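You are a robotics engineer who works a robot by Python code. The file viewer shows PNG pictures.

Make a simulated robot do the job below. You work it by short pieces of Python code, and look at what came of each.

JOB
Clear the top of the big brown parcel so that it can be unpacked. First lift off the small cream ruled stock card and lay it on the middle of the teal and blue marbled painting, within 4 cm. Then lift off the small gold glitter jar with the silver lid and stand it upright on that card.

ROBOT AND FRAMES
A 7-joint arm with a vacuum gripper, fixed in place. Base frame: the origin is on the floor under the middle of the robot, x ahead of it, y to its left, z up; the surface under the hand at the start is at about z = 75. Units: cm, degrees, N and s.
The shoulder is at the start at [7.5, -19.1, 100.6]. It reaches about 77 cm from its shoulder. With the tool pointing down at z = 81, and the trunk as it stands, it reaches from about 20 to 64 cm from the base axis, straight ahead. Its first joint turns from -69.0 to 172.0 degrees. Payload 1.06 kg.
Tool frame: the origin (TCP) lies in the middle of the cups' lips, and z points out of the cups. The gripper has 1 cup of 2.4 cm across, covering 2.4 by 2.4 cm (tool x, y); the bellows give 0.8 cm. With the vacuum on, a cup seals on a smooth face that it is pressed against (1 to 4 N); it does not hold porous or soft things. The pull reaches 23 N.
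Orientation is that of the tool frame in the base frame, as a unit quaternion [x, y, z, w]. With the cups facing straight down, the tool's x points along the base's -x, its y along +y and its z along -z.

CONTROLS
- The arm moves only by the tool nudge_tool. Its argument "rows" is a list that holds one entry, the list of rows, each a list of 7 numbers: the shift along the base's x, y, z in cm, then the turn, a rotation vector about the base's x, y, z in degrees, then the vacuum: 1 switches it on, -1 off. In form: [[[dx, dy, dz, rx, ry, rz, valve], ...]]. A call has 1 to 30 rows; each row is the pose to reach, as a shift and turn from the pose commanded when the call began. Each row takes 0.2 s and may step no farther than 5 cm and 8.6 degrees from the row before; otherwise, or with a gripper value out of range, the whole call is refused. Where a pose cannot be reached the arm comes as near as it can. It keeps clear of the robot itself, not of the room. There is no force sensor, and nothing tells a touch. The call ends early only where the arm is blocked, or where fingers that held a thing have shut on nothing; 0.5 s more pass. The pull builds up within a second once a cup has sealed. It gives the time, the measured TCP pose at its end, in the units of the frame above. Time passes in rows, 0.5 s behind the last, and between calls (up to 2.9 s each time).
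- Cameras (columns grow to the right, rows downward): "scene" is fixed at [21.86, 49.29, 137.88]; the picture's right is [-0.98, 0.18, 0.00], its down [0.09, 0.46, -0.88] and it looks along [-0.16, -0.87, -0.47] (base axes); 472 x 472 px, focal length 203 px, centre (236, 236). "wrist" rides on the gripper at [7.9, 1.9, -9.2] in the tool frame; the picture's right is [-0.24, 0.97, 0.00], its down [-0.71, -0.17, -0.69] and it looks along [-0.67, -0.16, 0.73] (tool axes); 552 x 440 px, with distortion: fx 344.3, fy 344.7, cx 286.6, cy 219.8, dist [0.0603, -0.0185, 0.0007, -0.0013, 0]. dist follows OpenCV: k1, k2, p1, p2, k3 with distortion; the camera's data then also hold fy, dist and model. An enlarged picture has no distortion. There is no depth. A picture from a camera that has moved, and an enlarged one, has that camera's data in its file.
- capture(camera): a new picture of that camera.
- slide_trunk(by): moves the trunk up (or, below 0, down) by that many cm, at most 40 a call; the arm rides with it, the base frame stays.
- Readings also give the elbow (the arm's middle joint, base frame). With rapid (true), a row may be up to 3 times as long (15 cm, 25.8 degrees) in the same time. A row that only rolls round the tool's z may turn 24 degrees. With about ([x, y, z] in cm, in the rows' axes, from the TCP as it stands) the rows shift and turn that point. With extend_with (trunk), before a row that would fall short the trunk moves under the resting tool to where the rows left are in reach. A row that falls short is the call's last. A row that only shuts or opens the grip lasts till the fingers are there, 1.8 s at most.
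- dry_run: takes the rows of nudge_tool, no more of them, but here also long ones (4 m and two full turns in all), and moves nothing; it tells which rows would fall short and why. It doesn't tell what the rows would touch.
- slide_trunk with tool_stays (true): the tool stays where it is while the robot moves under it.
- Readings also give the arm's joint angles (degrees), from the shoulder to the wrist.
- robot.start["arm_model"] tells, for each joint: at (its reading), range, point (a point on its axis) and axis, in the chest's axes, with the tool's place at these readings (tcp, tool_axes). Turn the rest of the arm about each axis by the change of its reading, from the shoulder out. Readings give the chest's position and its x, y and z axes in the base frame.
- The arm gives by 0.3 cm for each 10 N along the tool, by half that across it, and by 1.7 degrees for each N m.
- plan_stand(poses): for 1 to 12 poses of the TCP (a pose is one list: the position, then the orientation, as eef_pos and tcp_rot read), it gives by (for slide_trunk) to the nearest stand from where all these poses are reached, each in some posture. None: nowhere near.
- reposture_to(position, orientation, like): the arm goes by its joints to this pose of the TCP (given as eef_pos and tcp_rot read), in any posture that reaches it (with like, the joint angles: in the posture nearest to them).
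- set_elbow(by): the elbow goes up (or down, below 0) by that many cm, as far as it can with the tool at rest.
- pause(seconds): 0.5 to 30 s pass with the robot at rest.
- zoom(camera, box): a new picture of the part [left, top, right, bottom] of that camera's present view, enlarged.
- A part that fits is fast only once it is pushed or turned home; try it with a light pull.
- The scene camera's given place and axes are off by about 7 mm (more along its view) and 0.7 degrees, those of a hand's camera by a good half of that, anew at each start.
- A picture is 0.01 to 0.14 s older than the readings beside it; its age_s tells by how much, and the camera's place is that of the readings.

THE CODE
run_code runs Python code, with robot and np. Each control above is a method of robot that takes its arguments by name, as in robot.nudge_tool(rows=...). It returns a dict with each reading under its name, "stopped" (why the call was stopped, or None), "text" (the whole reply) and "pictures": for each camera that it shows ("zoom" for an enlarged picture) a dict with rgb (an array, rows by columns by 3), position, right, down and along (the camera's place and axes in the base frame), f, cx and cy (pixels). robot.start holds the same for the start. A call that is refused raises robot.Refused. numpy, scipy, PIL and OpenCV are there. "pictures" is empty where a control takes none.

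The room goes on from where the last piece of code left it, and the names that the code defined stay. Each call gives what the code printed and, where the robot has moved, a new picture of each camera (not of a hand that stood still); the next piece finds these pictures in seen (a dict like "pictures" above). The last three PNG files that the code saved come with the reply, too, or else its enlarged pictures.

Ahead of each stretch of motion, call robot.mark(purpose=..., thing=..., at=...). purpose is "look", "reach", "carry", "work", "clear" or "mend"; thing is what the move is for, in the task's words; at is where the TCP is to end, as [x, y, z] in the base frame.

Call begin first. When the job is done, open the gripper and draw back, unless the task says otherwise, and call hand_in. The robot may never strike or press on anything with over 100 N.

Request:
begin()

```text
The code runs in /workdir/runs/start0.
t: 0.0
eef_pos: [23.51, -33.0, 109.1]
tcp_rot: [0.0, 1.0, -0.001, -0.001]
joint angles: [65.2, 117.0, 5.1, 110.5, -51.0, 115.2, -157.2]
elbow: [2.72, -45.98, 113.61]
trunk travel left (down, up): [-29.9, 19.4]
chest position: [5.87, 0.02, 101.64]
chest axes: [[0.8389, -0.0002, -0.5443], [0.0002, 1.0, 0.0], [0.5443, -0.0001, 0.8389]]
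at 0 s; pictures: scene, wrist
```

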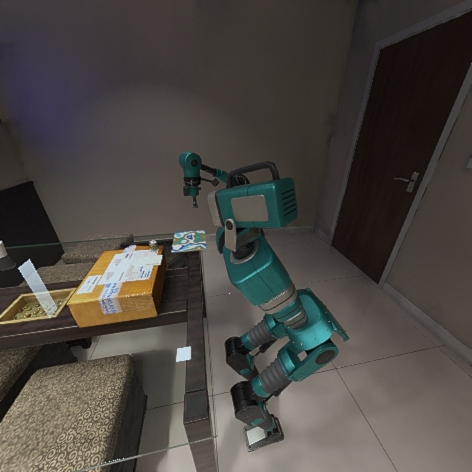

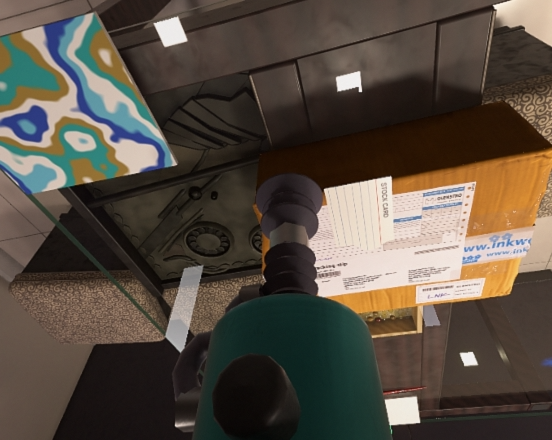

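```python
print(robot.start.keys())
for k,v in robot.start.items():
    if k!='pictures': print(k, v)
for c,p in robot.start['pictures'].items():
    print(c,{k:v for k,v in p.items() if k!='rgb'})
z1=robot.zoom(camera='scene',box=[110,215,220,325])
z2=robot.zoom(camera='scene',box=[120,230,180,290])
z3=robot.zoom(camera='wrist',box=[250,140,450,300])
for z in (z1,z2,z3):
    print({k:(v if k!='rgb' else v.shape) for k,v in z['pictures']['zoom'].items()})
```

```text
dict_keys(['stopped', 'text', 't', 'eef_pos', 'tcp_rot', 'joint angles', 'elbow', 'trunk travel left (down, up)', 'chest position', 'chest axes', 'pictures', 'arm_model'])
stopped None
text t: 0.0
eef_pos: [23.51, -33.0, 109.1]
tcp_rot: [0.0, 1.0, -0.001, -0.001]
joint angles: [65.2, 117.0, 5.1, 110.5, -51.0, 115.2, -157.2]
elbow: [2.72, -45.98, 113.61]
trunk travel left (down, up): [-29.9, 19.4]
chest position: [5.87, 0.02, 101.64]
chest axes: [[0.8389, -0.0002, -0.5443], [0.0002, 1.0, 0.0], [0.5443, -0.0001, 0.8389]]
t 0.0
eef_pos [23.51, -33.0, 109.1]
tcp_rot [0.0, 1.0, -0.001, -0.001]
joint angles [65.2, 117.0, 5.1, 110.5, -51.0, 115.2, -157.2]
elbow [2.72, -45.98, 113.61]
trunk travel left (down, up) [-29.9, 19.4]
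chest position [5.87, 0.02, 101.64]
chest axes [[0.8389, -0.0002, -0.5443], [0.0002, 1.0, 0.0], [0.5443, -0.0001, 0.8389]]
arm_model {'at': [65.16, 116.97, 5.12, 110.53, -51.04, 115.16, -157.24], 'range': [[-66.0, 170.0], [-23.0, 147.0], [-147.0, 147.0], [2.0, 144.0], [-164.0, 164.0], [-115.0, 115.0], [-172.0, 172.0]], 'point': [[2.0, -12.44, 0.0], [2.0, -19.14, 0.0], [-1.72, -27.21, 1.72], [-9.42, -45.91, 8.44], [-6.0, -45.14, 17.12], [0.94, -33.03, 31.22], [3.93, -33.03, 26.61]], 'axis': [[0.0, -1.0, 0.0], [-0.4201, 0.0, -0.9075], [-0.4116, -0.8912, 0.1905], [-0.843, 0.4518, 0.2919], [0.4686, 0.3504, 0.8109], [-0.3247, 0.922, -0.2107], [0.5443, 0.0, -0.8389]], 'slides': [False, False, False, False, False, False, False], 'tcp': [10.9, -33.03, 15.87], 'tool_axes': [[-0.8389, -0.0003, -0.5443], [-0.0002, 1.0, -0.0002], [0.5443, 0.0, -0.8389]]}
scene {'position': array([ 21.86,  49.29, 137.88]), 'right': array([-0.9831,  0.1832,  0.    ]), 'down': array([ 0.0863,  0.4628, -0.8823]), 'along': array([-0.1616, -0.8673, -0.4708]), 'f': 203.3, 'cx': 236.0, 'cy': 236.0, 'age_s': 0.113}
wrist {'position': array([ 15.68, -31.2 , 118.23]), 'right': array([ 0.234 ,  0.9723, -0.0033]), 'down': array([ 0.7093, -0.1684,  0.6845]), 'along': array([ 0.665 , -0.1626, -0.7289]), 'f': 344.3, 'cx': 286.6, 'cy': 219.8, 'fy': 344.7, 'dist': array([ 0.0603, -0.0185,  0.0007, -0.0013,  0.    ]), 'model': 'radial', 'age_s': 0.106}
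{'position': array([ 21.86,  49.29, 137.88]), 'right': array([-0.9831,  0.1832,  0.    ]), 'down': array([ 0.0863,  0.4628, -0.8823]), 'along': array([-0.1616, -0.8673, -0.4708]), 'f': 872.2, 'cx': 540.7, 'cy': 90.1, 'age_s': 0.113, 'rgb': (472, 472, 3)}
{'position': array([ 21.86,  49.29, 137.88]), 'right': array([-0.9831,  0.1832,  0.    ]), 'down': array([ 0.0863,  0.4628, -0.8823]), 'along': array([-0.1616, -0.8673, -0.4708]), 'f': 1599.0, 'cx': 912.5, 'cy': 47.2, 'age_s': 0.113, 'rgb': (472, 472, 3)}
{'position': array([ 15.68, -31.2 , 118.23]), 'right': array([ 0.234 ,  0.9723, -0.0033]), 'down': array([ 0.7093, -0.1684,  0.6845]), 'along': array([ 0.665 , -0.1626, -0.7289]), 'f': 958.0, 'cx': 101.8, 'cy': 221.0, 'age_s': 0.106, 'rgb': (443, 552, 3)}
at 0 s; pictures: 002_zoom.png, 003_zoom.png, 004_zoom.png
```

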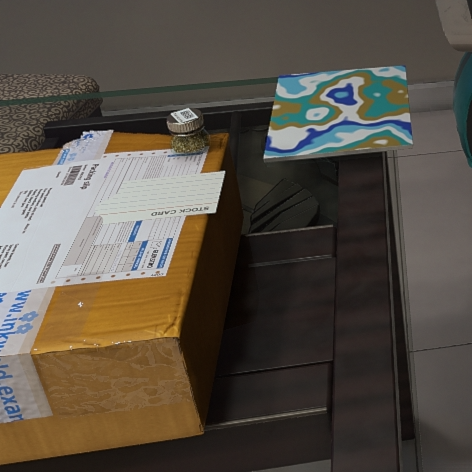

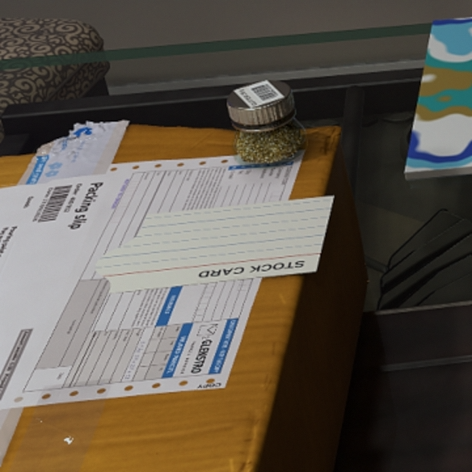

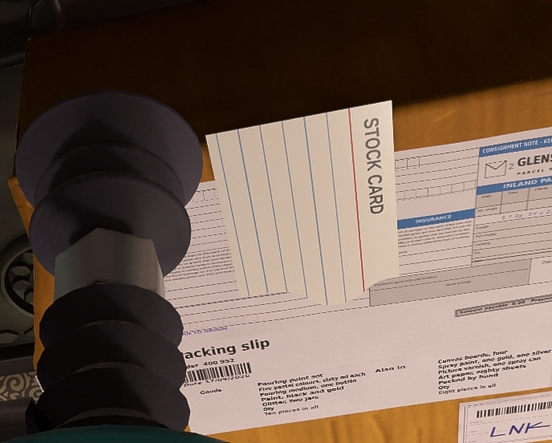

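```python
import cv2
from PIL import Image
from scipy.spatial.transform import Rotation as Rot
def ray(p,u,v):
    if 'dist' in p:
        K=np.array([[p['f'],0,p['cx']],[0,p['fy'],p['cy']],[0,0,1]])
        x,y=cv2.undistortPoints(np.array([[[u,v]]],float),K,np.array(p['dist']))[0,0]
    else:
        x=(u-p['cx'])/p['f'];y=(v-p['cy'])/p['f']
    d=p['right']*x+p['down']*y+p['along']
    return np.array(p['position']),d/np.linalg.norm(d)
def tri(*rs):
    A=np.zeros((3,3));b=np.zeros(3)
    for o,d in rs:
        M=np.eye(3)-np.outer(d,d);A+=M;b+=M@o
    X=np.linalg.solve(A,b)
    return X.round(2),[round(float(np.linalg.norm(np.cross(X-o,d))),2) for o,d in rs]
def atz(p,u,v,z):
    o,d=ray(p,u,v);return (o+d*(z-o[2])/d[2]).round(2)
def proj(p,X):
    d=np.array(X)-p['position'];x=d@p['right']/(d@p['along']);y=d@p['down']/(d@p['along'])
    if 'dist' in p:
        K=np.array([[p['f'],0,p['cx']],[0,p['fy'],p['cy']],[0,0,1]])
        return cv2.projectPoints(np.array([[x,y,1.]]),np.zeros(3),np.zeros(3),K,np.array(p['dist']))[0][0,0].round(1)
    return np.array([p['cx']+p['f']*x,p['cy']+p['f']*y]).round(1)
Z1,Z2,Z3=[z['pictures']['zoom'] for z in (z1,z2,z3)]
W0=robot.start['pictures']['wrist'];S0=robot.start['pictures']['scene']
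print('A',tri(ray(Z2,317,271),ray(Z3,392,100)))
print('B',tri(ray(Z2,334,196),ray(Z3,206,135)))
print('C',tri(ray(Z2,110,292),ray(Z3,399,276)))
Z4=robot.zoom(camera='wrist',box=[0,0,240,200])['pictures']['zoom']
Z5=robot.zoom(camera='scene',box=[160,215,220,275])['pictures']['zoom']
Z6=robot.zoom(camera='scene',box=[138,232,168,262])['pictures']['zoom']
```

```text
A (array([ 40.43, -25.33,  86.96]), [0.01, 0.01])
B (array([ 40.51, -32.85,  86.89]), [0.01, 0.01])
C (array([ 50.86, -25.35,  86.99]), [0.02, 0.02])
at 0 s; pictures: 005_zoom.png, 006_zoom.png, 007_zoom.png
```

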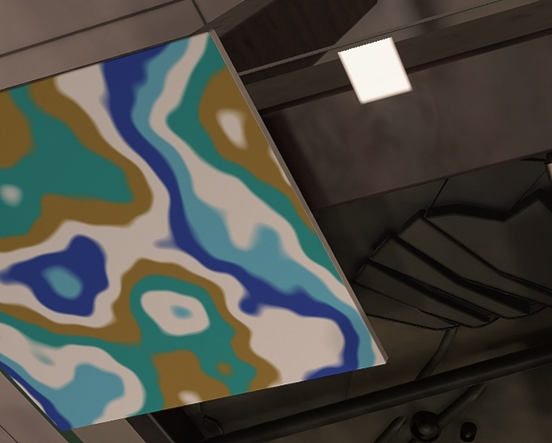

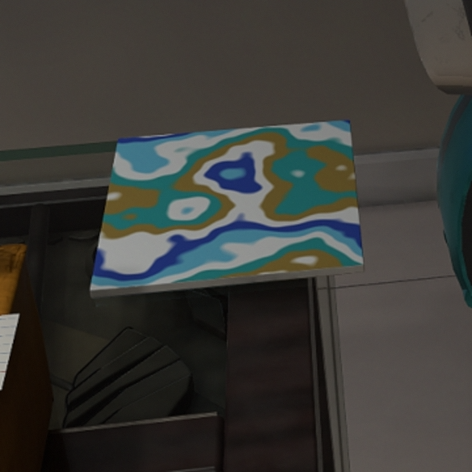

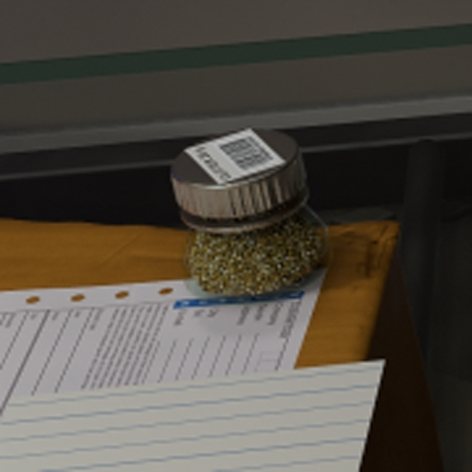

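```python
print('NL',tri(ray(Z5,90,290),ray(Z4,378,364)))
print('NR',tri(ray(Z5,363,264),ray(Z4,208,32)))
print('FL',tri(ray(Z5,117,139),ray(Z4,68,430)))
print('blue',tri(ray(Z5,232,173),ray(Z4,63,282)))
print('eye',tri(ray(Z5,187,210),ray(Z4,182,312)))
for z in (76,76.5):
    P=[atz(Z5,*uv,z) for uv in [(90,290),(363,264),(350,120),(117,139)]];print(P,np.mean(P,0))
print('card',[atz(Z3,*uv,86.95) for uv in [(392,100),(206,135),(243,297),(288,292),(310,305),(350,302),(399,276)]])
print('card',[atz(Z2,*uv,86.95) for uv in [(317,271),(334,196),(148,213),(132,238),(107,251),(95,268),(110,292)]])
print('parcel corner',atz(Z2,340,127,86.9),atz(Z2,247,471,86.9), atz(Z3,10,180,86.9), atz(Z3,552,72,86.9))
print('jar base front',atz(Z6,258,299,86.9))
for z in (90,90.5,91,91.5,92): print(z,atz(Z6,235,158,z),atz(Z6,171,171,z),atz(Z6,299,146,z))
```

```text
NL (array([ 40.33, -54.61,  74.9 ]), [0.1, 0.1])
NR (array([ 20.42, -53.79,  75.32]), [0.03, 0.03])
FL (array([ 40.12, -78.28,  75.35]), [0.1, 0.1])
blue (array([ 30.32, -70.61,  75.09]), [0.03, 0.03])
eye (array([ 33.72, -64.62,  75.3 ]), [0.06, 0.06])
[array([ 39.91, -52.69,  76.  ]), array([ 20.46, -52.68,  76.  ]), array([ 20.25, -76.84,  76.  ]), array([ 39.85, -76.82,  76.  ])] [ 30.1175 -64.7575  76.    ]
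[array([ 39.76, -51.86,  76.5 ]), array([ 20.48, -51.85,  76.5 ]), array([ 20.26, -75.82,  76.5 ]), array([ 39.7, -75.8,  76.5])] [ 30.05   -63.8325  76.5   ]
card [array([ 40.44, -25.33,  86.95]), array([ 40.48, -32.85,  86.95]), array([ 50.7 , -32.71,  86.95]), array([ 50.84, -30.56,  86.95]), array([ 52.03, -29.61,  86.95]), array([ 52.25, -27.71,  86.95]), array([ 50.93, -25.34,  86.95])]
card [array([ 40.42, -25.33,  86.95]), array([ 40.48, -32.74,  86.95]), array([ 50.61, -32.85,  86.95]), array([ 50.91, -30.41,  86.95]), array([ 51.95, -29.35,  86.95]), array([ 52.19, -27.8 ,  86.95]), array([ 50.86, -25.39,  86.95])]
parcel corner [ 41.14 -40.8   86.9 ] [ 41.43 -10.1   86.9 ] [ 40.99 -41.48  86.9 ] [ 40.56 -19.2   86.9 ]
jar base front [ 44.64 -36.96  86.9 ]
90 [ 45.24 -40.14  90.  ] [ 46.99 -39.67  90.  ] [ 43.46 -40.56  90.  ]
90.5 [ 45.   -39.21  90.5 ] [ 46.73 -38.74  90.5 ] [ 43.23 -39.62  90.5 ]
91 [ 44.75 -38.28  91.  ] [ 46.47 -37.82  91.  ] [ 43.01 -38.68  91.  ]
91.5 [ 44.51 -37.34  91.5 ] [ 46.2  -36.89  91.5 ] [ 42.78 -37.74  91.5 ]
92 [ 44.27 -36.41  92.  ] [ 45.94 -35.96  92.  ] [ 42.56 -36.8   92.  ]
at 0 s; pictures: none, as the robot has not moved
```

```python
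p0=np.array(robot.start['eef_pos'])
pts=[(40,-30,99),(46,-29.1,92),(46,-29.1,86.4),(46,-29.1,97),(30.3,-66.4,95),(30.3,-66.4,75),(30.3,-66.4,90),(44.8,-38.6,96),(44.8,-38.6,90.4),(44.8,-38.6,96),(30.3,-66.4,90),(30.3,-66.4,79)]
r=robot.dry_run(rows=[[list(np.array(p)-p0)+[0,0,0,-1] for p in pts]])
print(r['text'])
Z7=robot.zoom(camera='scene',box=[160,140,240,220])['pictures']['zoom']
print(proj(Z7,p0))
```

```text
would fall short: row 5, 6, 7, 8, 11, 12 (row 5: joint 7 at its end (1 is at the shoulder); short by 27.4 cm and 0.0 degrees; another posture of the arm reaches the last pose; with extend_with the robot looks for a place from which the rows are in reach)
[211.9 388.6]
at 0 s; pictures: scene, wrist, 009_zoom.png
```

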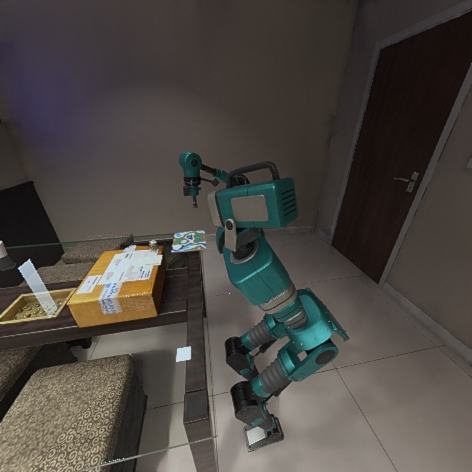

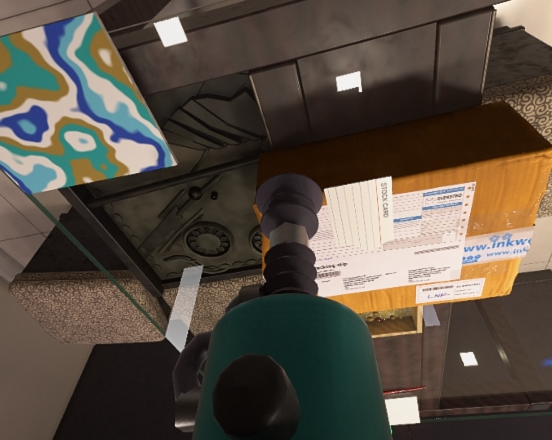

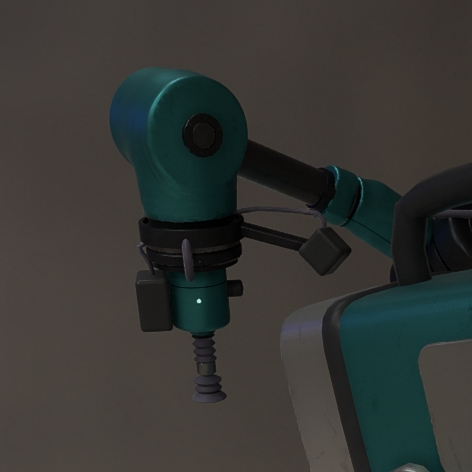

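```python
for yaw in (-20,-30,-45,-60,-75,-90):
    r=robot.dry_run(rows=[[list(np.array(p)-p0)+[0,0,yaw,-1] for p in pts]])
    print(yaw,r['text'])
print(r.keys())
```

```text
-20 would fall short: row 5, 6, 7, 8, 11, 12 (row 5: joint 7 at its end (1 is at the shoulder); short by 16.0 cm and 0.0 degrees; another posture of the arm reaches the last pose; with extend_with the robot looks for a place from which the rows are in reach)
-30 would fall short: row 5, 6, 7, 8, 11, 12 (row 5: joint 7 at its end (1 is at the shoulder); short by 11.0 cm and 0.0 degrees; another posture of the arm reaches the last pose; with extend_with the robot looks for a place from which the rows are in reach)
-45 would fall short: row 5, 6, 7, 11, 12 (row 5: joint 7 at its end (1 is at the shoulder); short by 3.1 cm and 2.0 degrees; another posture of the arm reaches the last pose; with extend_with the robot looks for a place from which the rows are in reach)
-60 every row is in reach
-75 every row is in reach
-90 every row is in reach
dict_keys(['stopped', 'text', 'every row is in reach', 'pictures'])
at 0 s; pictures: scene, wrist
```

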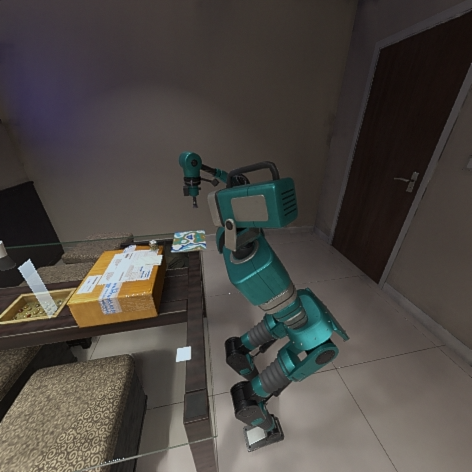

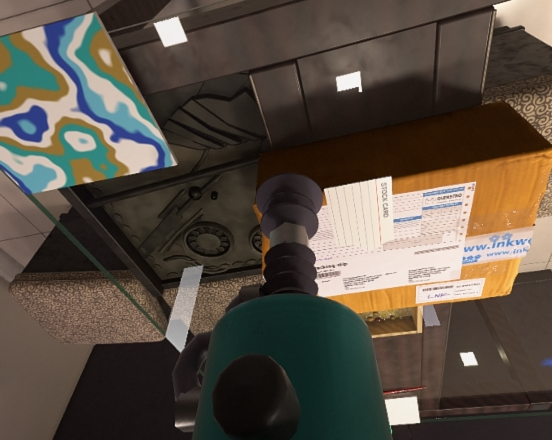

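```python
from scipy.interpolate import PchipInterpolator
cmd={'p':p0.copy(),'yaw':0.0}
def path_rows(way,yaw=None,valve=-1,step=3.6,nmin=3,blend=0):
    P=np.array([cmd['p']]+[np.array(w,float) for w in way])
    # rounded corners
    pts=[P[0]]
    for i in range(1,len(P)-1):
        a,b,c=P[i-1],P[i],P[i+1]
        la,lc=np.linalg.norm(a-b),np.linalg.norm(c-b)
        ra,rc=min(blend,la*0.5),min(blend,lc*0.5)
        s,e=b+(a-b)/la*ra,b+(c-b)/lc*rc
        for t in np.linspace(0,1,20): pts.append((1-t)**2*s+2*t*(1-t)*b+t*t*e)
    pts.append(P[-1]);pts=np.array(pts)
    L=np.r_[0,np.cumsum(np.linalg.norm(np.diff(pts,axis=0),axis=1))]
    dy=0 if yaw is None else yaw-cmd['yaw']
    n=int(min(30,max(nmin,np.ceil(L[-1]*1.5/step),np.ceil(abs(dy)*1.5/7.5))))
    t=np.arange(1,n+1)/n;s=3*t**2-2*t**3
    return [[float(np.interp(si*L[-1],L,pts[:,k])-cmd['p'][k]) for k in range(3)]+[0,0,float(dy*si),valve] for si in s]
def run(rows):
    r=robot.nudge_tool(rows=[rows])
    cmd['p']=cmd['p']+np.array(rows[-1][:3]);cmd['yaw']+=rows[-1][5]
    print(r['text']);print('stopped',r['stopped'],'cmd',cmd)
    return r
seq=[((46,-29.1,92),0),((46,-29.1,86.4),0),((46,-29.1,96),-10),((40,-48,95),-50),((30.3,-66.4,86),-85),((30.3,-66.4,75),-90),((30.3,-66.4,86),-90),((40,-48,97),-90),((44.8,-38.6,96),-90),((44.8,-38.6,90.4),-90)]
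d=robot.dry_run(rows=[[list(np.array(p)-p0)+[0,0,y,-1] for p,y in seq]]);print(d['text'])
if 'every row' in d['text']:
    robot.mark(purpose='reach',thing='small cream ruled stock card',at=[46,-29.1,86.6])
    r=run(path_rows([(46,-29.1,92)]))
```

```text
every row is in reach
t: 2.9
eef_pos: [46.06, -29.09, 91.83]
tcp_rot: [0.0, 1.0, -0.001, -0.001]
joint angles: [-0.4, 132.1, 22.8, 92.2, -55.0, 73.2, -162.4]
elbow: [21.43, -40.8, 116.75]
joints allow a turn about the tool's z of: [340.0, -10.0]
trunk travel left (down, up): [-29.9, 19.4]
chest position: [5.87, 0.02, 101.59]
chest axes: [[0.8386, 0.0, -0.5447], [0.0, 1.0, 0.0], [0.5447, 0.0, 0.8386]]
stopped None cmd {'p': array([ 46. , -29.1,  92. ]), 'yaw': 0.0}
at 3 s; pictures: scene, wrist
```

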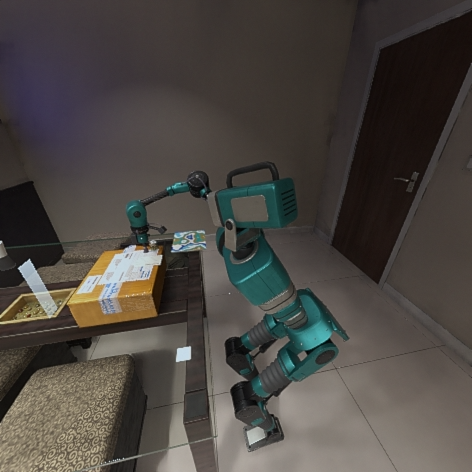

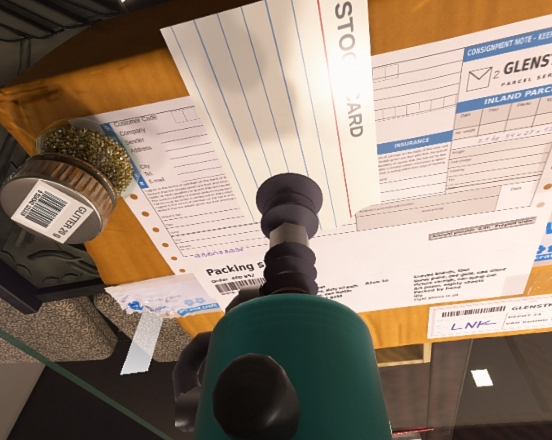

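```python
W1=seen['wrist']
Z8=robot.zoom(camera='wrist',box=[0,110,170,260])['pictures']['zoom']
Z9=robot.zoom(camera='scene',box=[120,220,180,280])['pictures']['zoom']
print('B',tri(ray(W1,160,28),ray(Z3,206,135)),tri(ray(W1,160,28),ray(Z2,334,196)))
print('C',tri(ray(W1,381,203),ray(Z3,399,276)),tri(ray(W1,381,203),ray(Z2,110,292)))
print(proj(Z9,r['eef_pos']),proj(W1,r['eef_pos']),proj(W1,(46,-29.1,86.9)))
```

```text
B (array([ 40.77, -32.84,  86.54]), [0.04, 0.04]) (array([ 40.56, -32.62,  87.02]), [0.11, 0.11])
C (array([ 51.95, -25.1 ,  86.03]), [0.07, 0.07]) (array([ 50.83, -25.19,  87.14]), [0.07, 0.07])
[201.1 246.1] [288.9 206.7] [288.  135.3]
at 3 s; pictures: 021_zoom.png, 022_zoom.png
```

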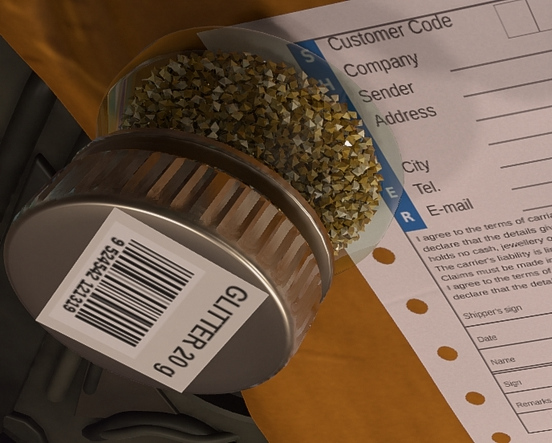

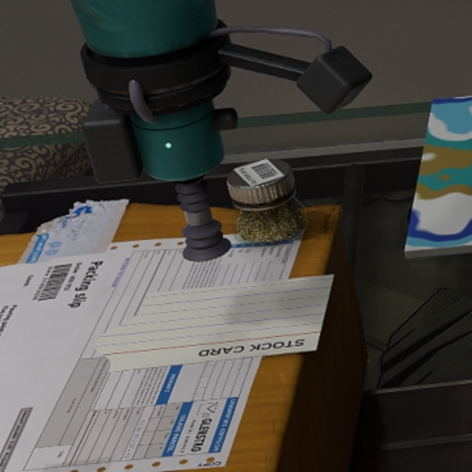

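```python
from scipy.optimize import least_squares
# obs: name -> list of (pic, kind, pose, u, v)
pose0=(np.array(robot.start['eef_pos']),Rot.from_quat(robot.start['tcp_rot']).as_matrix())
pose1=(np.array(r['eef_pos']),Rot.from_quat(r['tcp_rot']).as_matrix())
def adj(p,pose,x):
    q=dict(p)
    if pose is None:
        dt,dr=x[0:3],x[3:6]
    else:
        dt,dr=pose[1]@x[6:9],pose[1]@x[9:12]
    R=Rot.from_rotvec(np.radians(dr)).as_matrix()
    q['position']=p['position']+dt
    for k in('right','down','along'): q[k]=R@p[k]
    return q
def nrm(p,u,v):
    o,d=ray(p,u,v);return np.array([d@p['right'],d@p['down']])/(d@p['along'])
def pn(p,X):
    d=X-p['position'];return np.array([d@p['right'],d@p['down']])/(d@p['along'])
obs={
'A':[(Z2,None,317,271),(Z3,pose0,392,100)],
'B':[(Z2,None,334,196),(Z3,pose0,206,135),(W1,pose1,160,28)],
'C':[(Z2,None,110,292),(Z3,pose0,399,276),(W1,pose1,381,203)],
'NL':[(Z5,None,90,290),(Z4,pose0,378,364)],
'NR':[(Z5,None,363,264),(Z4,pose0,208,32)],
'FL':[(Z5,None,117,139),(Z4,pose0,68,430)],
'blue':[(Z5,None,232,173),(Z4,pose0,63,282)],
'eye':[(Z5,None,187,210),(Z4,pose0,182,312)],
'L1':[(Z6,None,221,184),(Z8,pose1,270,293)],
'L2':[(Z6,None,185,151),(Z8,pose1,183,392)],
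'L3':[(Z6,None,284,163),(Z8,pose1,115,207)],
'L4':[(Z6,None,251,128),(Z8,pose1,36,320)],
'h1':[(Z6,None,166,291),(Z8,pose1,383,256)],
'h2':[(Z6,None,122,294),(Z8,pose1,416,306)],
'h3':[(Z6,None,78,297),(Z8,pose1,447,353)],
'h4':[(Z6,None,33,300),(Z8,pose1,475,398)],
}
known=[(Z9,None,pose1[0],207,249),(Z7,None,pose0[0],209,398)]
lip=[(16,165),(30,122),(60,100),(110,91),(160,102),(190,128),(202,165)]
planes=[['A','B','C'],['NL','NR','FL','blue','eye'],['L1','L2','L3','L4'],['h1','h2','h3','h4']]
def BA():
    names=list(obs)
    X0=np.array([tri(*[ray(p,u,v) for p,_,u,v in obs[n]])[0] for n in names])
    N={n:[nrm(p,u,v) for p,_,u,v in obs[n]] for n in names}
    def f(x):
        X=dict(zip(names,x[12:].reshape(-1,3)))
        res=list(x[:3]/0.5)+list(x[3:6]/0.5)+list(x[6:9]/0.28)+list(x[9:12]/0.28)
        for n in names:
            for (p,pose,u,v),m in zip(obs[n],N[n]):
                res+=list((pn(adj(p,pose,x),X[n])-m)/(0.001 if pose is None else 0.003))
        for p,pose,Xk,u,v in known: res+=list((pn(adj(p,pose,x),Xk)-nrm(p,u,v))/0.0015)
        q=adj(Z3,pose0,x)
        for u,v in lip:
            o,d=ray(q,u,v);Y=o+d*(pose0[0][2]-o[2])/d[2];res.append((np.linalg.norm(Y-pose0[0])-1.2)/0.15)
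        for pl in planes:
            zs=np.array([X[n][2] for n in pl]);res+=list((zs-zs.mean())/0.05)
        return np.array(res)
    s=least_squares(f,np.r_[np.zeros(12),X0.ravel()])
    sd=np.sqrt(np.diag(np.linalg.inv(s.jac.T@s.jac)))
    print('cost',s.cost,len(s.fun)-len(s.x),s.x[:12].round(2))
    for n,X,e in zip(names,s.x[12:].reshape(-1,3),sd[12:].reshape(-1,3)): print(n,X.round(2),e.round(2))
    return s.x[:12],dict(zip(names,s.x[12:].reshape(-1,3)))
cal,PX=BA()
```

```text
cost 10.325817694465455 47 [-0.48  0.73  0.78  0.02 -0.22  0.19  0.05 -0.03 -0.44 -0.15 -0.13 -0.15]
A [ 40.55 -25.18  87.35] [0.11 0.14 0.15]
B [ 40.67 -32.65  87.34] [0.09 0.11 0.15]
C [ 51.09 -25.14  87.37] [0.12 0.1  0.15]
NL [ 40.42 -54.27  75.52] [0.2  0.31 0.3 ]
NR [ 20.53 -53.81  75.54] [0.15 0.29 0.3 ]
FL [ 40.44 -78.45  75.54] [0.26 0.47 0.3 ]
blue [ 30.48 -70.44  75.54] [0.2  0.41 0.3 ]
eye [ 33.94 -64.67  75.54] [0.2  0.37 0.3 ]
L1 [ 45.06 -36.49  91.53] [0.14 0.22 0.19]
L2 [ 46.45 -38.83  91.52] [0.16 0.26 0.19]
L3 [ 43.4  -37.49  91.52] [0.12 0.24 0.2 ]
L4 [ 44.76 -39.81  91.53] [0.14 0.29 0.2 ]
h1 [ 47.65 -37.84  87.34] [0.14 0.18 0.18]
h2 [ 48.89 -37.88  87.34] [0.14 0.18 0.18]
h3 [ 50.16 -37.92  87.34] [0.15 0.18 0.18]
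h4 [ 51.46 -37.99  87.34] [0.16 0.18 0.18]
at 3 s; pictures: none, as the robot has not moved
```

```python
Zc0=robot.zoom(camera='wrist',box=[220,150,360,300])['pictures']['zoom']
robot.mark(purpose='reach',thing='small cream ruled stock card',at=[46.05,-28.9,86.85])
rows=path_rows([(46.0,-28.9,86.98)],step=1.6)
rows[-1][6]=1
r=run(rows)
Zc1=robot.zoom(camera='wrist',box=[220,150,360,300])['pictures']['zoom']
Zs=robot.zoom(camera='scene',box=[120,230,180,290])['pictures']['zoom']
```

```text
t: 4.2
eef_pos: [46.26, -29.08, 87.27]
tcp_rot: [0.0, 1.0, -0.001, 0.0]
joint angles: [-5.8, 131.7, 22.0, 94.2, -57.7, 66.4, -160.7]
elbow: [22.66, -40.94, 115.14]
joints allow a turn about the tool's z of: [340.0, -10.0]
trunk travel left (down, up): [-29.9, 19.4]
chest position: [5.82, 0.03, 101.6]
chest axes: [[0.8389, -0.0001, -0.5443], [0.0, 1.0, -0.0001], [0.5443, 0.0001, 0.8389]]
stopped None cmd {'p': array([ 46.  , -28.9 ,  86.98]), 'yaw': 0.0}
at 5 s; pictures: scene, wrist, 023_zoom.png, 025_zoom.png, 026_zoom.png
```

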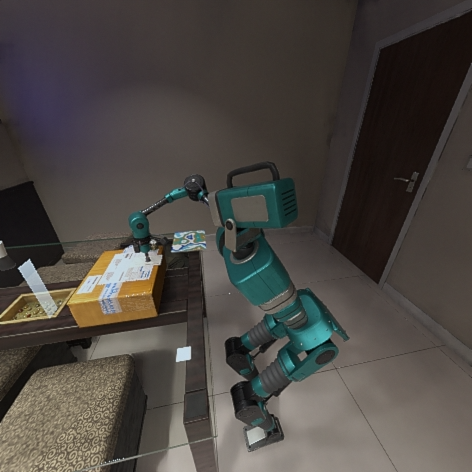

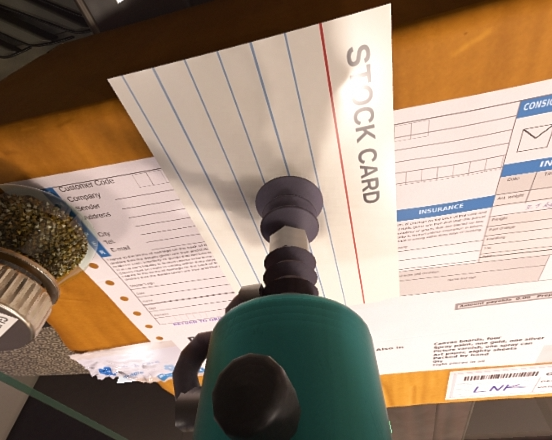

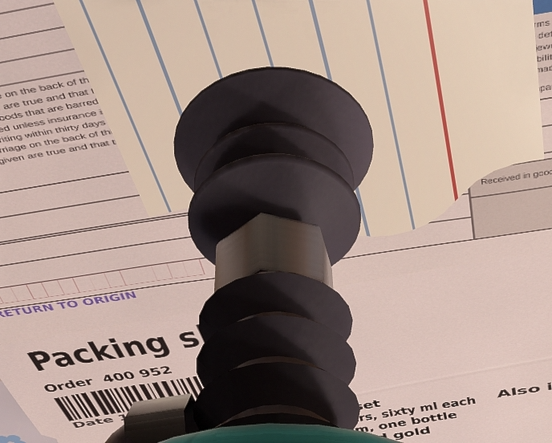

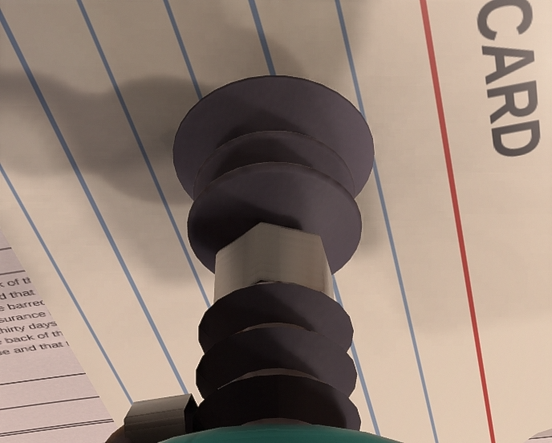

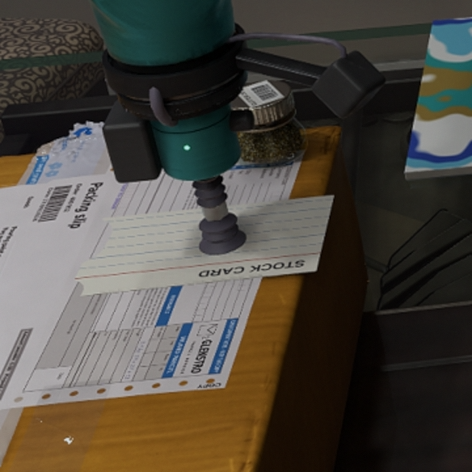

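```python
W2=seen['wrist'];pose2=(np.array(r['eef_pos']),Rot.from_quat(r['tcp_rot']).as_matrix())
robot.mark(purpose='carry',thing='small cream ruled stock card',at=[30.4,-65.6,75.5])
r=run(path_rows([(45.5,-28.9,95.5)],valve=1,step=2.4))
Zs=robot.zoom(camera='scene',box=[115,215,185,285])['pictures']['zoom']
Zc2=robot.zoom(camera='wrist',box=[220,150,360,300])['pictures']['zoom']
```

```text
t: 6.4
eef_pos: [45.6, -28.91, 95.42]
tcp_rot: [0.0, 1.0, -0.001, -0.001]
joint angles: [1.7, 130.9, 27.2, 90.8, -55.5, 80.0, -161.6]
elbow: [20.37, -41.3, 116.96]
joints allow a turn about the tool's z of: [340.0, -10.0]
trunk travel left (down, up): [-29.9, 19.4]
chest position: [5.87, 0.02, 101.64]
chest axes: [[0.8389, 0.0, -0.5443], [0.0, 1.0, -0.0001], [0.5443, 0.0, 0.8389]]
stopped None cmd {'p': array([ 45.5, -28.9,  95.5]), 'yaw': 0.0}
at 6 s; pictures: scene, wrist, 029_zoom.png, 030_zoom.png
```

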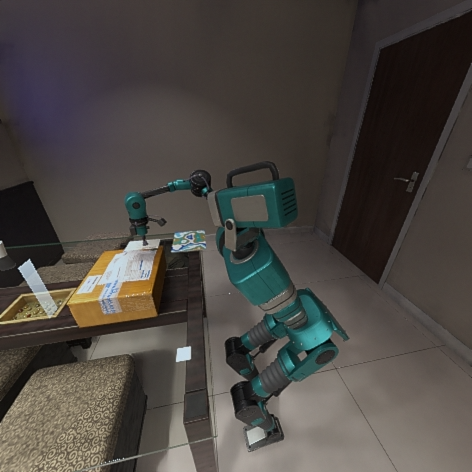

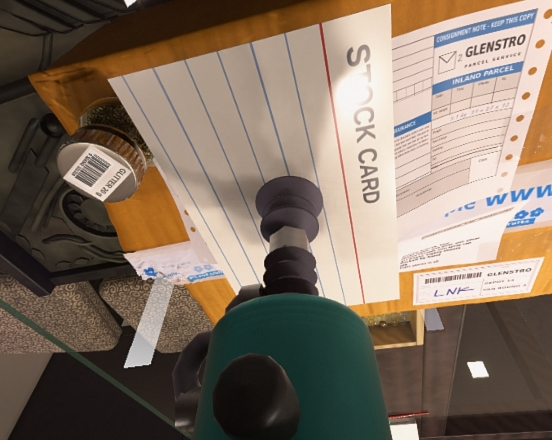

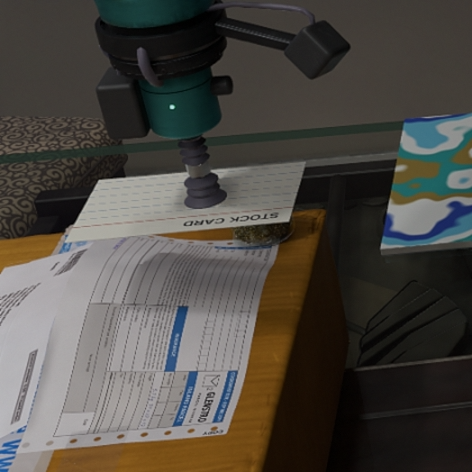

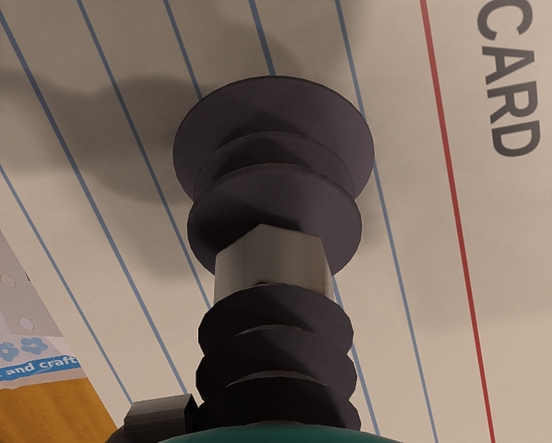

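```python
W3=seen['wrist'];pose3=(np.array(r['eef_pos']),Rot.from_quat(r['tcp_rot']).as_matrix())
Za=robot.zoom(camera='scene',box=[85,225,175,315])['pictures']['zoom']
Zb=robot.zoom(camera='scene',box=[115,232,165,282])['pictures']['zoom']
Zc=robot.zoom(camera='wrist',box=[20,60,300,340])['pictures']['zoom']
```

```text
at 6 s; pictures: 032_zoom.png, 033_zoom.png, 034_zoom.png
```

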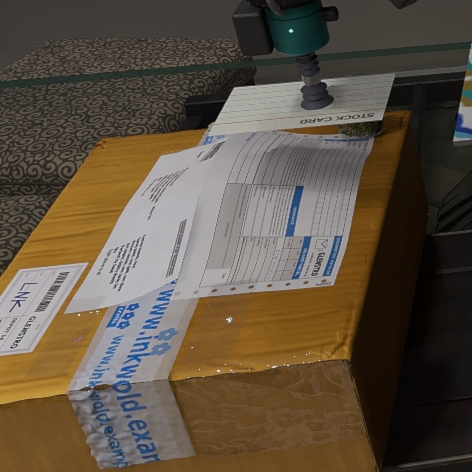

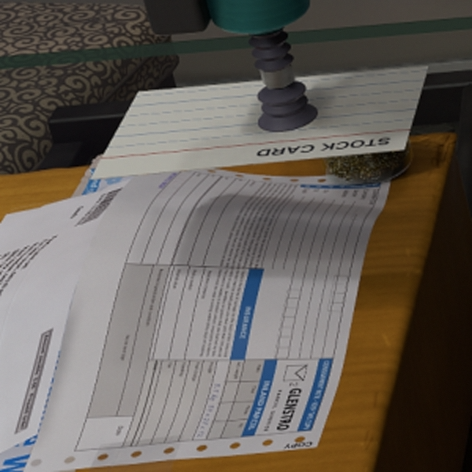

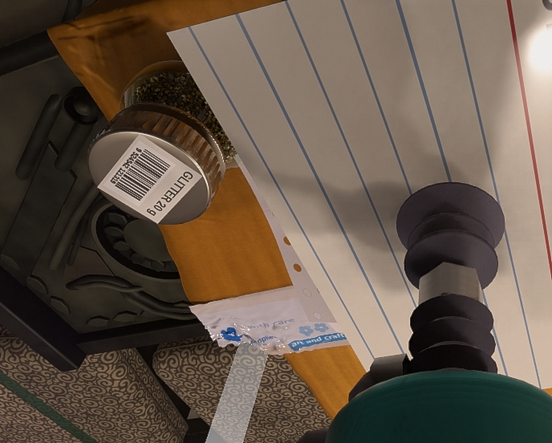

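```python
Zd=robot.zoom(camera='scene',box=[118,240,146,268])['pictures']['zoom']
Ze=robot.zoom(camera='wrist',box=[140,140,260,300])['pictures']['zoom']
Zf=robot.zoom(camera='wrist',box=[330,0,552,320])['pictures']['zoom']
```

```text
at 6 s; pictures: 035_zoom.png, 036_zoom.png, 037_zoom.png
```

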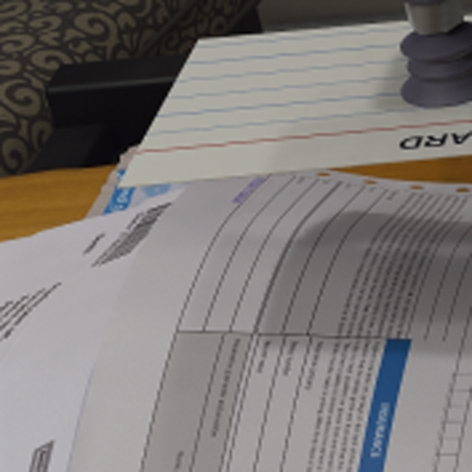

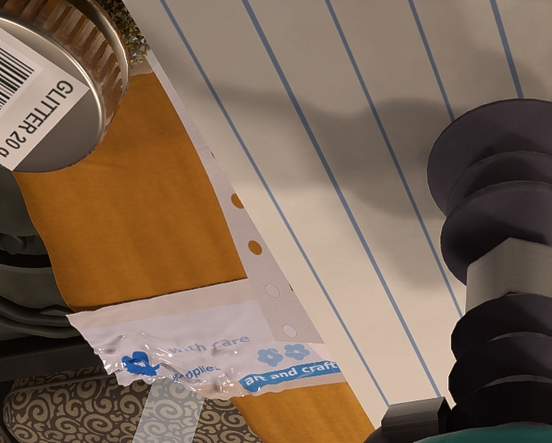

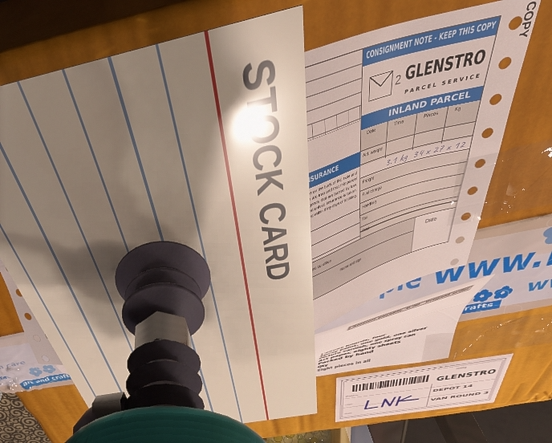

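```python
rp=robot.pause(seconds=1.0);print(rp['text'])
Za=robot.zoom(camera='scene',box=[85,225,175,315])['pictures']['zoom']
Zb=robot.zoom(camera='scene',box=[115,232,165,282])['pictures']['zoom']
W4=robot.capture(camera='wrist')['pictures']['wrist']
```

```text
t: 7.4
eef_pos: [45.58, -28.92, 95.38]
tcp_rot: [0.0, 1.0, -0.001, -0.001]
joint angles: [1.7, 130.9, 27.2, 90.9, -55.5, 80.0, -161.6]
elbow: [20.37, -41.3, 116.96]
trunk travel left (down, up): [-29.9, 19.4]
chest position: [5.86, 0.02, 101.64]
chest axes: [[0.8389, 0.0, -0.5443], [0.0, 1.0, 0.0], [0.5443, 0.0, 0.8389]]
at 7 s; pictures: scene, wrist, 039_zoom.png, 040_zoom.png
```

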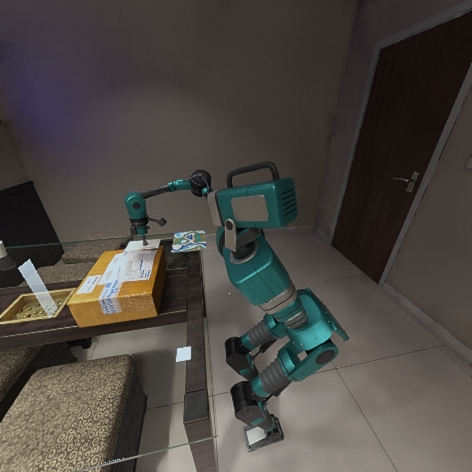

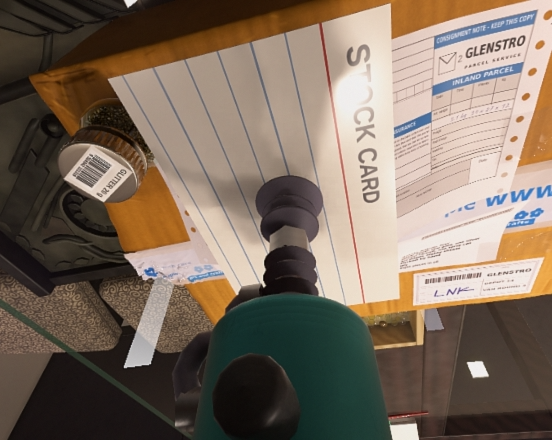

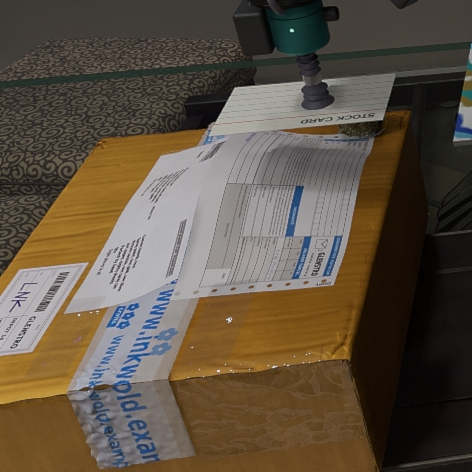

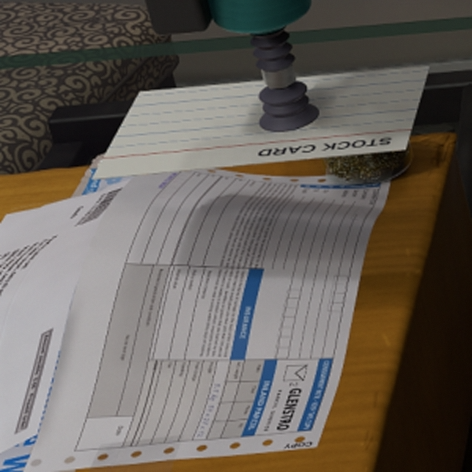

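```python
def C(p,pose=None): return adj(p,pose,cal)
for uv in [(324,174),(370,182),(417,188)]:
    for w in [(237,200),(254,247)]:
        print(uv,w,tri(ray(C(Zd),*uv),ray(C(Ze,pose3),*w)))
print('orig stamp',atz(C(W1,pose1),243,242,87.35),atz(C(W1,pose1),190,255,87.35),atz(C(Z2),111,203,87.35),atz(C(Z2),128,180,87.35))
print('orig greybox corner',atz(C(Z2),78,280,87.35), 'note far corner', atz(C(Z2),107,165,87.35),atz(C(W1,pose1),174,274,87.35))
for z in (87.35,89,90,91,92,93,94,95.3):
    print(z,'stamp near end',atz(C(Zd),237,203,z),'grey corner',atz(C(Zd),176,331,z),'ridge',atz(C(Zd),270,172,z),'far corner',atz(C(Ze,pose3),272,345,z))
print('card',[atz(C(Zb),*uv,95.5) for uv in [(91,178),(138,90),(429,65),(410,150)]])
print('slip near corners now',atz(C(Za),64,313,87.35),'before',)
im0=Image.fromarray(S0['rgb']).crop((70,225,180,335)).resize((770,770),Image.LANCZOS)
im1=Image.fromarray(seen['scene']['rgb']).crop((70,225,180,335)).resize((770,770),Image.LANCZOS)
o=Image.new('RGB',(1540,770));o.paste(im0,(0,0));o.paste(im1,(770,0));o.save('cmp.png')
Image.fromarray(Zb['rgb']).resize((1180,1180),Image.LANCZOS).save('zb.png')
```

```text
(324, 174) (237, 200) (array([ 51.86, -37.41,  87.92]), [0.58, 0.58])
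(324, 174) (254, 247) (array([ 52.12, -36.98,  88.58]), [0.0, 0.0])
(370, 182) (237, 200) (array([ 50.94, -36.98,  88.16]), [0.0, 0.0])
(370, 182) (254, 247) (array([ 51.1 , -36.45,  88.92]), [0.55, 0.55])
(417, 188) (237, 200) (array([ 49.93, -36.45,  88.55]), [0.56, 0.56])
(417, 188) (254, 247) (array([ 50.  , -35.82,  89.39]), [1.08, 1.08])
orig stamp [ 52.33 -33.36  87.35] [ 52.67 -36.93  87.35] [ 53.21 -34.25  87.35] [ 52.85 -36.66  87.35]
orig greybox corner [ 53.06 -26.68  87.35] note far corner [ 54.5  -38.66  87.35] [ 54.18 -38.73  87.35]
87.35 stamp near end [ 55.   -37.89  87.35] grey corner [ 54.93 -31.26  87.35] ridge [ 54.48 -39.53  87.35] far corner [ 57.04 -38.87  87.35]
89 stamp near end [ 53.91 -35.07  89.  ] grey corner [ 53.85 -28.64  89.  ] ridge [ 53.41 -36.65  89.  ] far corner [ 55.23 -37.77  89.  ]
90 stamp near end [ 53.26 -33.35  90.  ] grey corner [ 53.19 -27.06  90.  ] ridge [ 52.77 -34.91  90.  ] far corner [ 54.14 -37.11  90.  ]
91 stamp near end [ 52.6  -31.64  91.  ] grey corner [ 52.54 -25.47  91.  ] ridge [ 52.12 -33.16  91.  ] far corner [ 53.05 -36.44  91.  ]
92 stamp near end [ 51.95 -29.93  92.  ] grey corner [ 51.89 -23.89  92.  ] ridge [ 51.48 -31.42  92.  ] far corner [ 51.95 -35.78  92.  ]
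93 stamp near end [ 51.29 -28.21  93.  ] grey corner [ 51.23 -22.31  93.  ] ridge [ 50.83 -29.67  93.  ] far corner [ 50.86 -35.11  93.  ]
94 stamp near end [ 50.64 -26.5   94.  ] grey corner [ 50.58 -20.72  94.  ] ridge [ 50.19 -27.93  94.  ] far corner [ 49.76 -34.44  94.  ]
95.3 stamp near end [ 49.79 -24.27  95.3 ] grey corner [ 49.73 -18.66  95.3 ] ridge [ 49.35 -25.66  95.3 ] far corner [ 48.34 -33.58  95.3 ]
card [array([ 52.78, -25.33,  95.5 ]), array([ 52.88, -32.96,  95.5 ]), array([ 40.16, -32.94,  95.5 ]), array([ 39.88, -25.19,  95.5 ])]
slip near corners now [ 61.8  -16.32  87.35] before
at 7 s; pictures: cmp.png, zb.png
```

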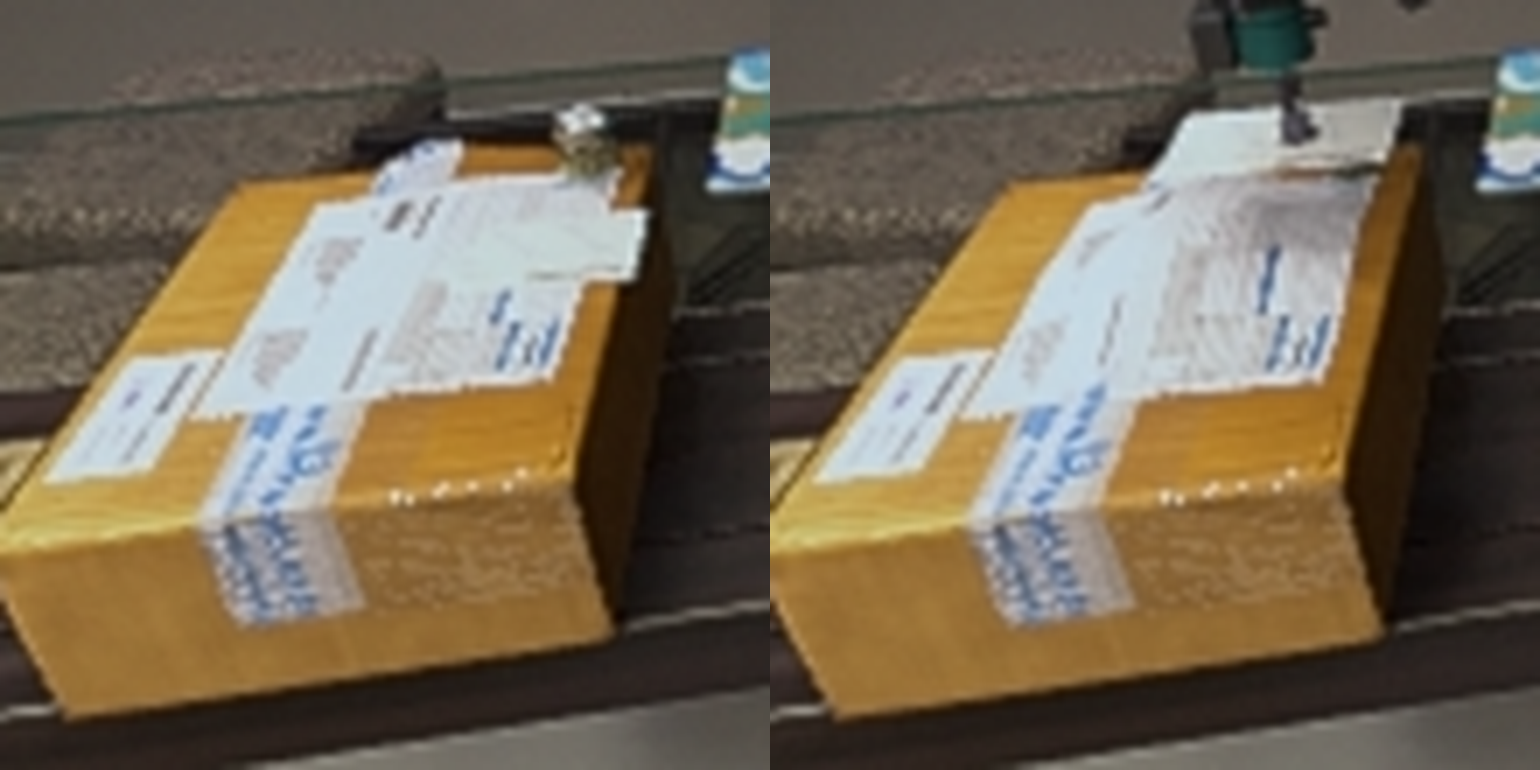

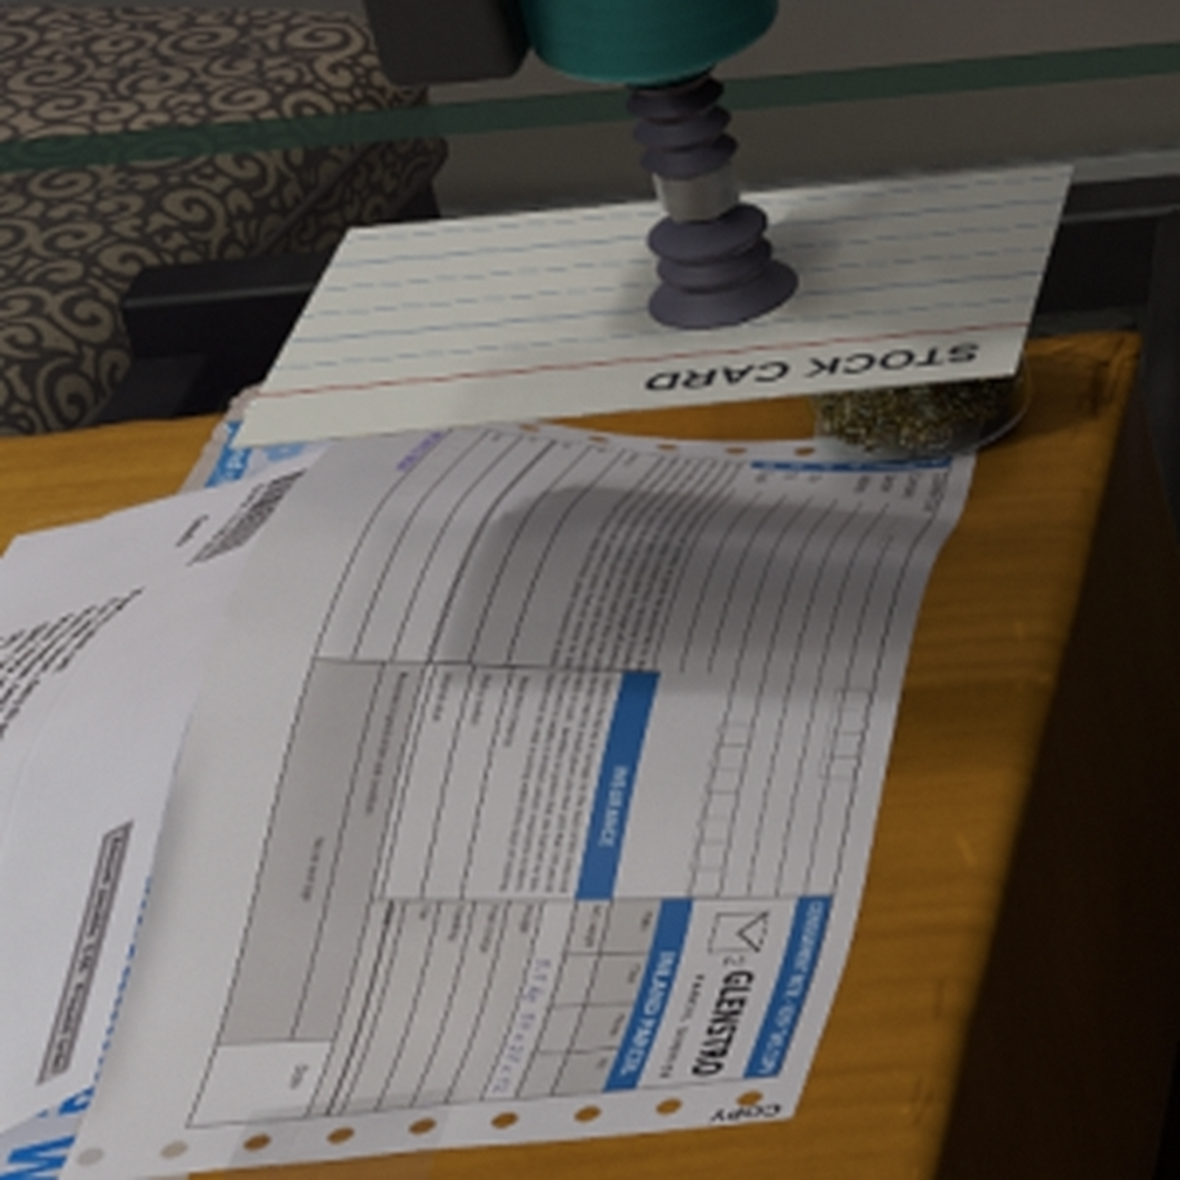

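```python
robot.mark(purpose='carry',thing='small cream ruled stock card',at=[30.6,-65.4,75.5])
r=run(path_rows([(42.7,-35.5,95.7)],yaw=-22,valve=1,step=2.4))
Za2=robot.zoom(camera='scene',box=[85,225,175,315])['pictures']['zoom']
```

```text
t: 8.9
eef_pos: [42.84, -35.57, 95.75]
tcp_rot: [0.19, 0.982, 0.0, -0.001]
joint angles: [12.0, 122.4, 18.3, 91.2, -59.9, 84.1, -147.4]
elbow: [16.13, -44.21, 115.39]
joints allow a turn about the tool's z of: [330.0, -30.0]
trunk travel left (down, up): [-29.9, 19.4]
chest position: [5.87, 0.02, 101.64]
chest axes: [[0.8389, 0.0, -0.5443], [0.0, 1.0, 0.0], [0.5443, 0.0, 0.8389]]
stopped None cmd {'p': array([ 42.7, -35.5,  95.7]), 'yaw': -22.0}
at 9 s; pictures: scene, wrist, 044_zoom.png
```

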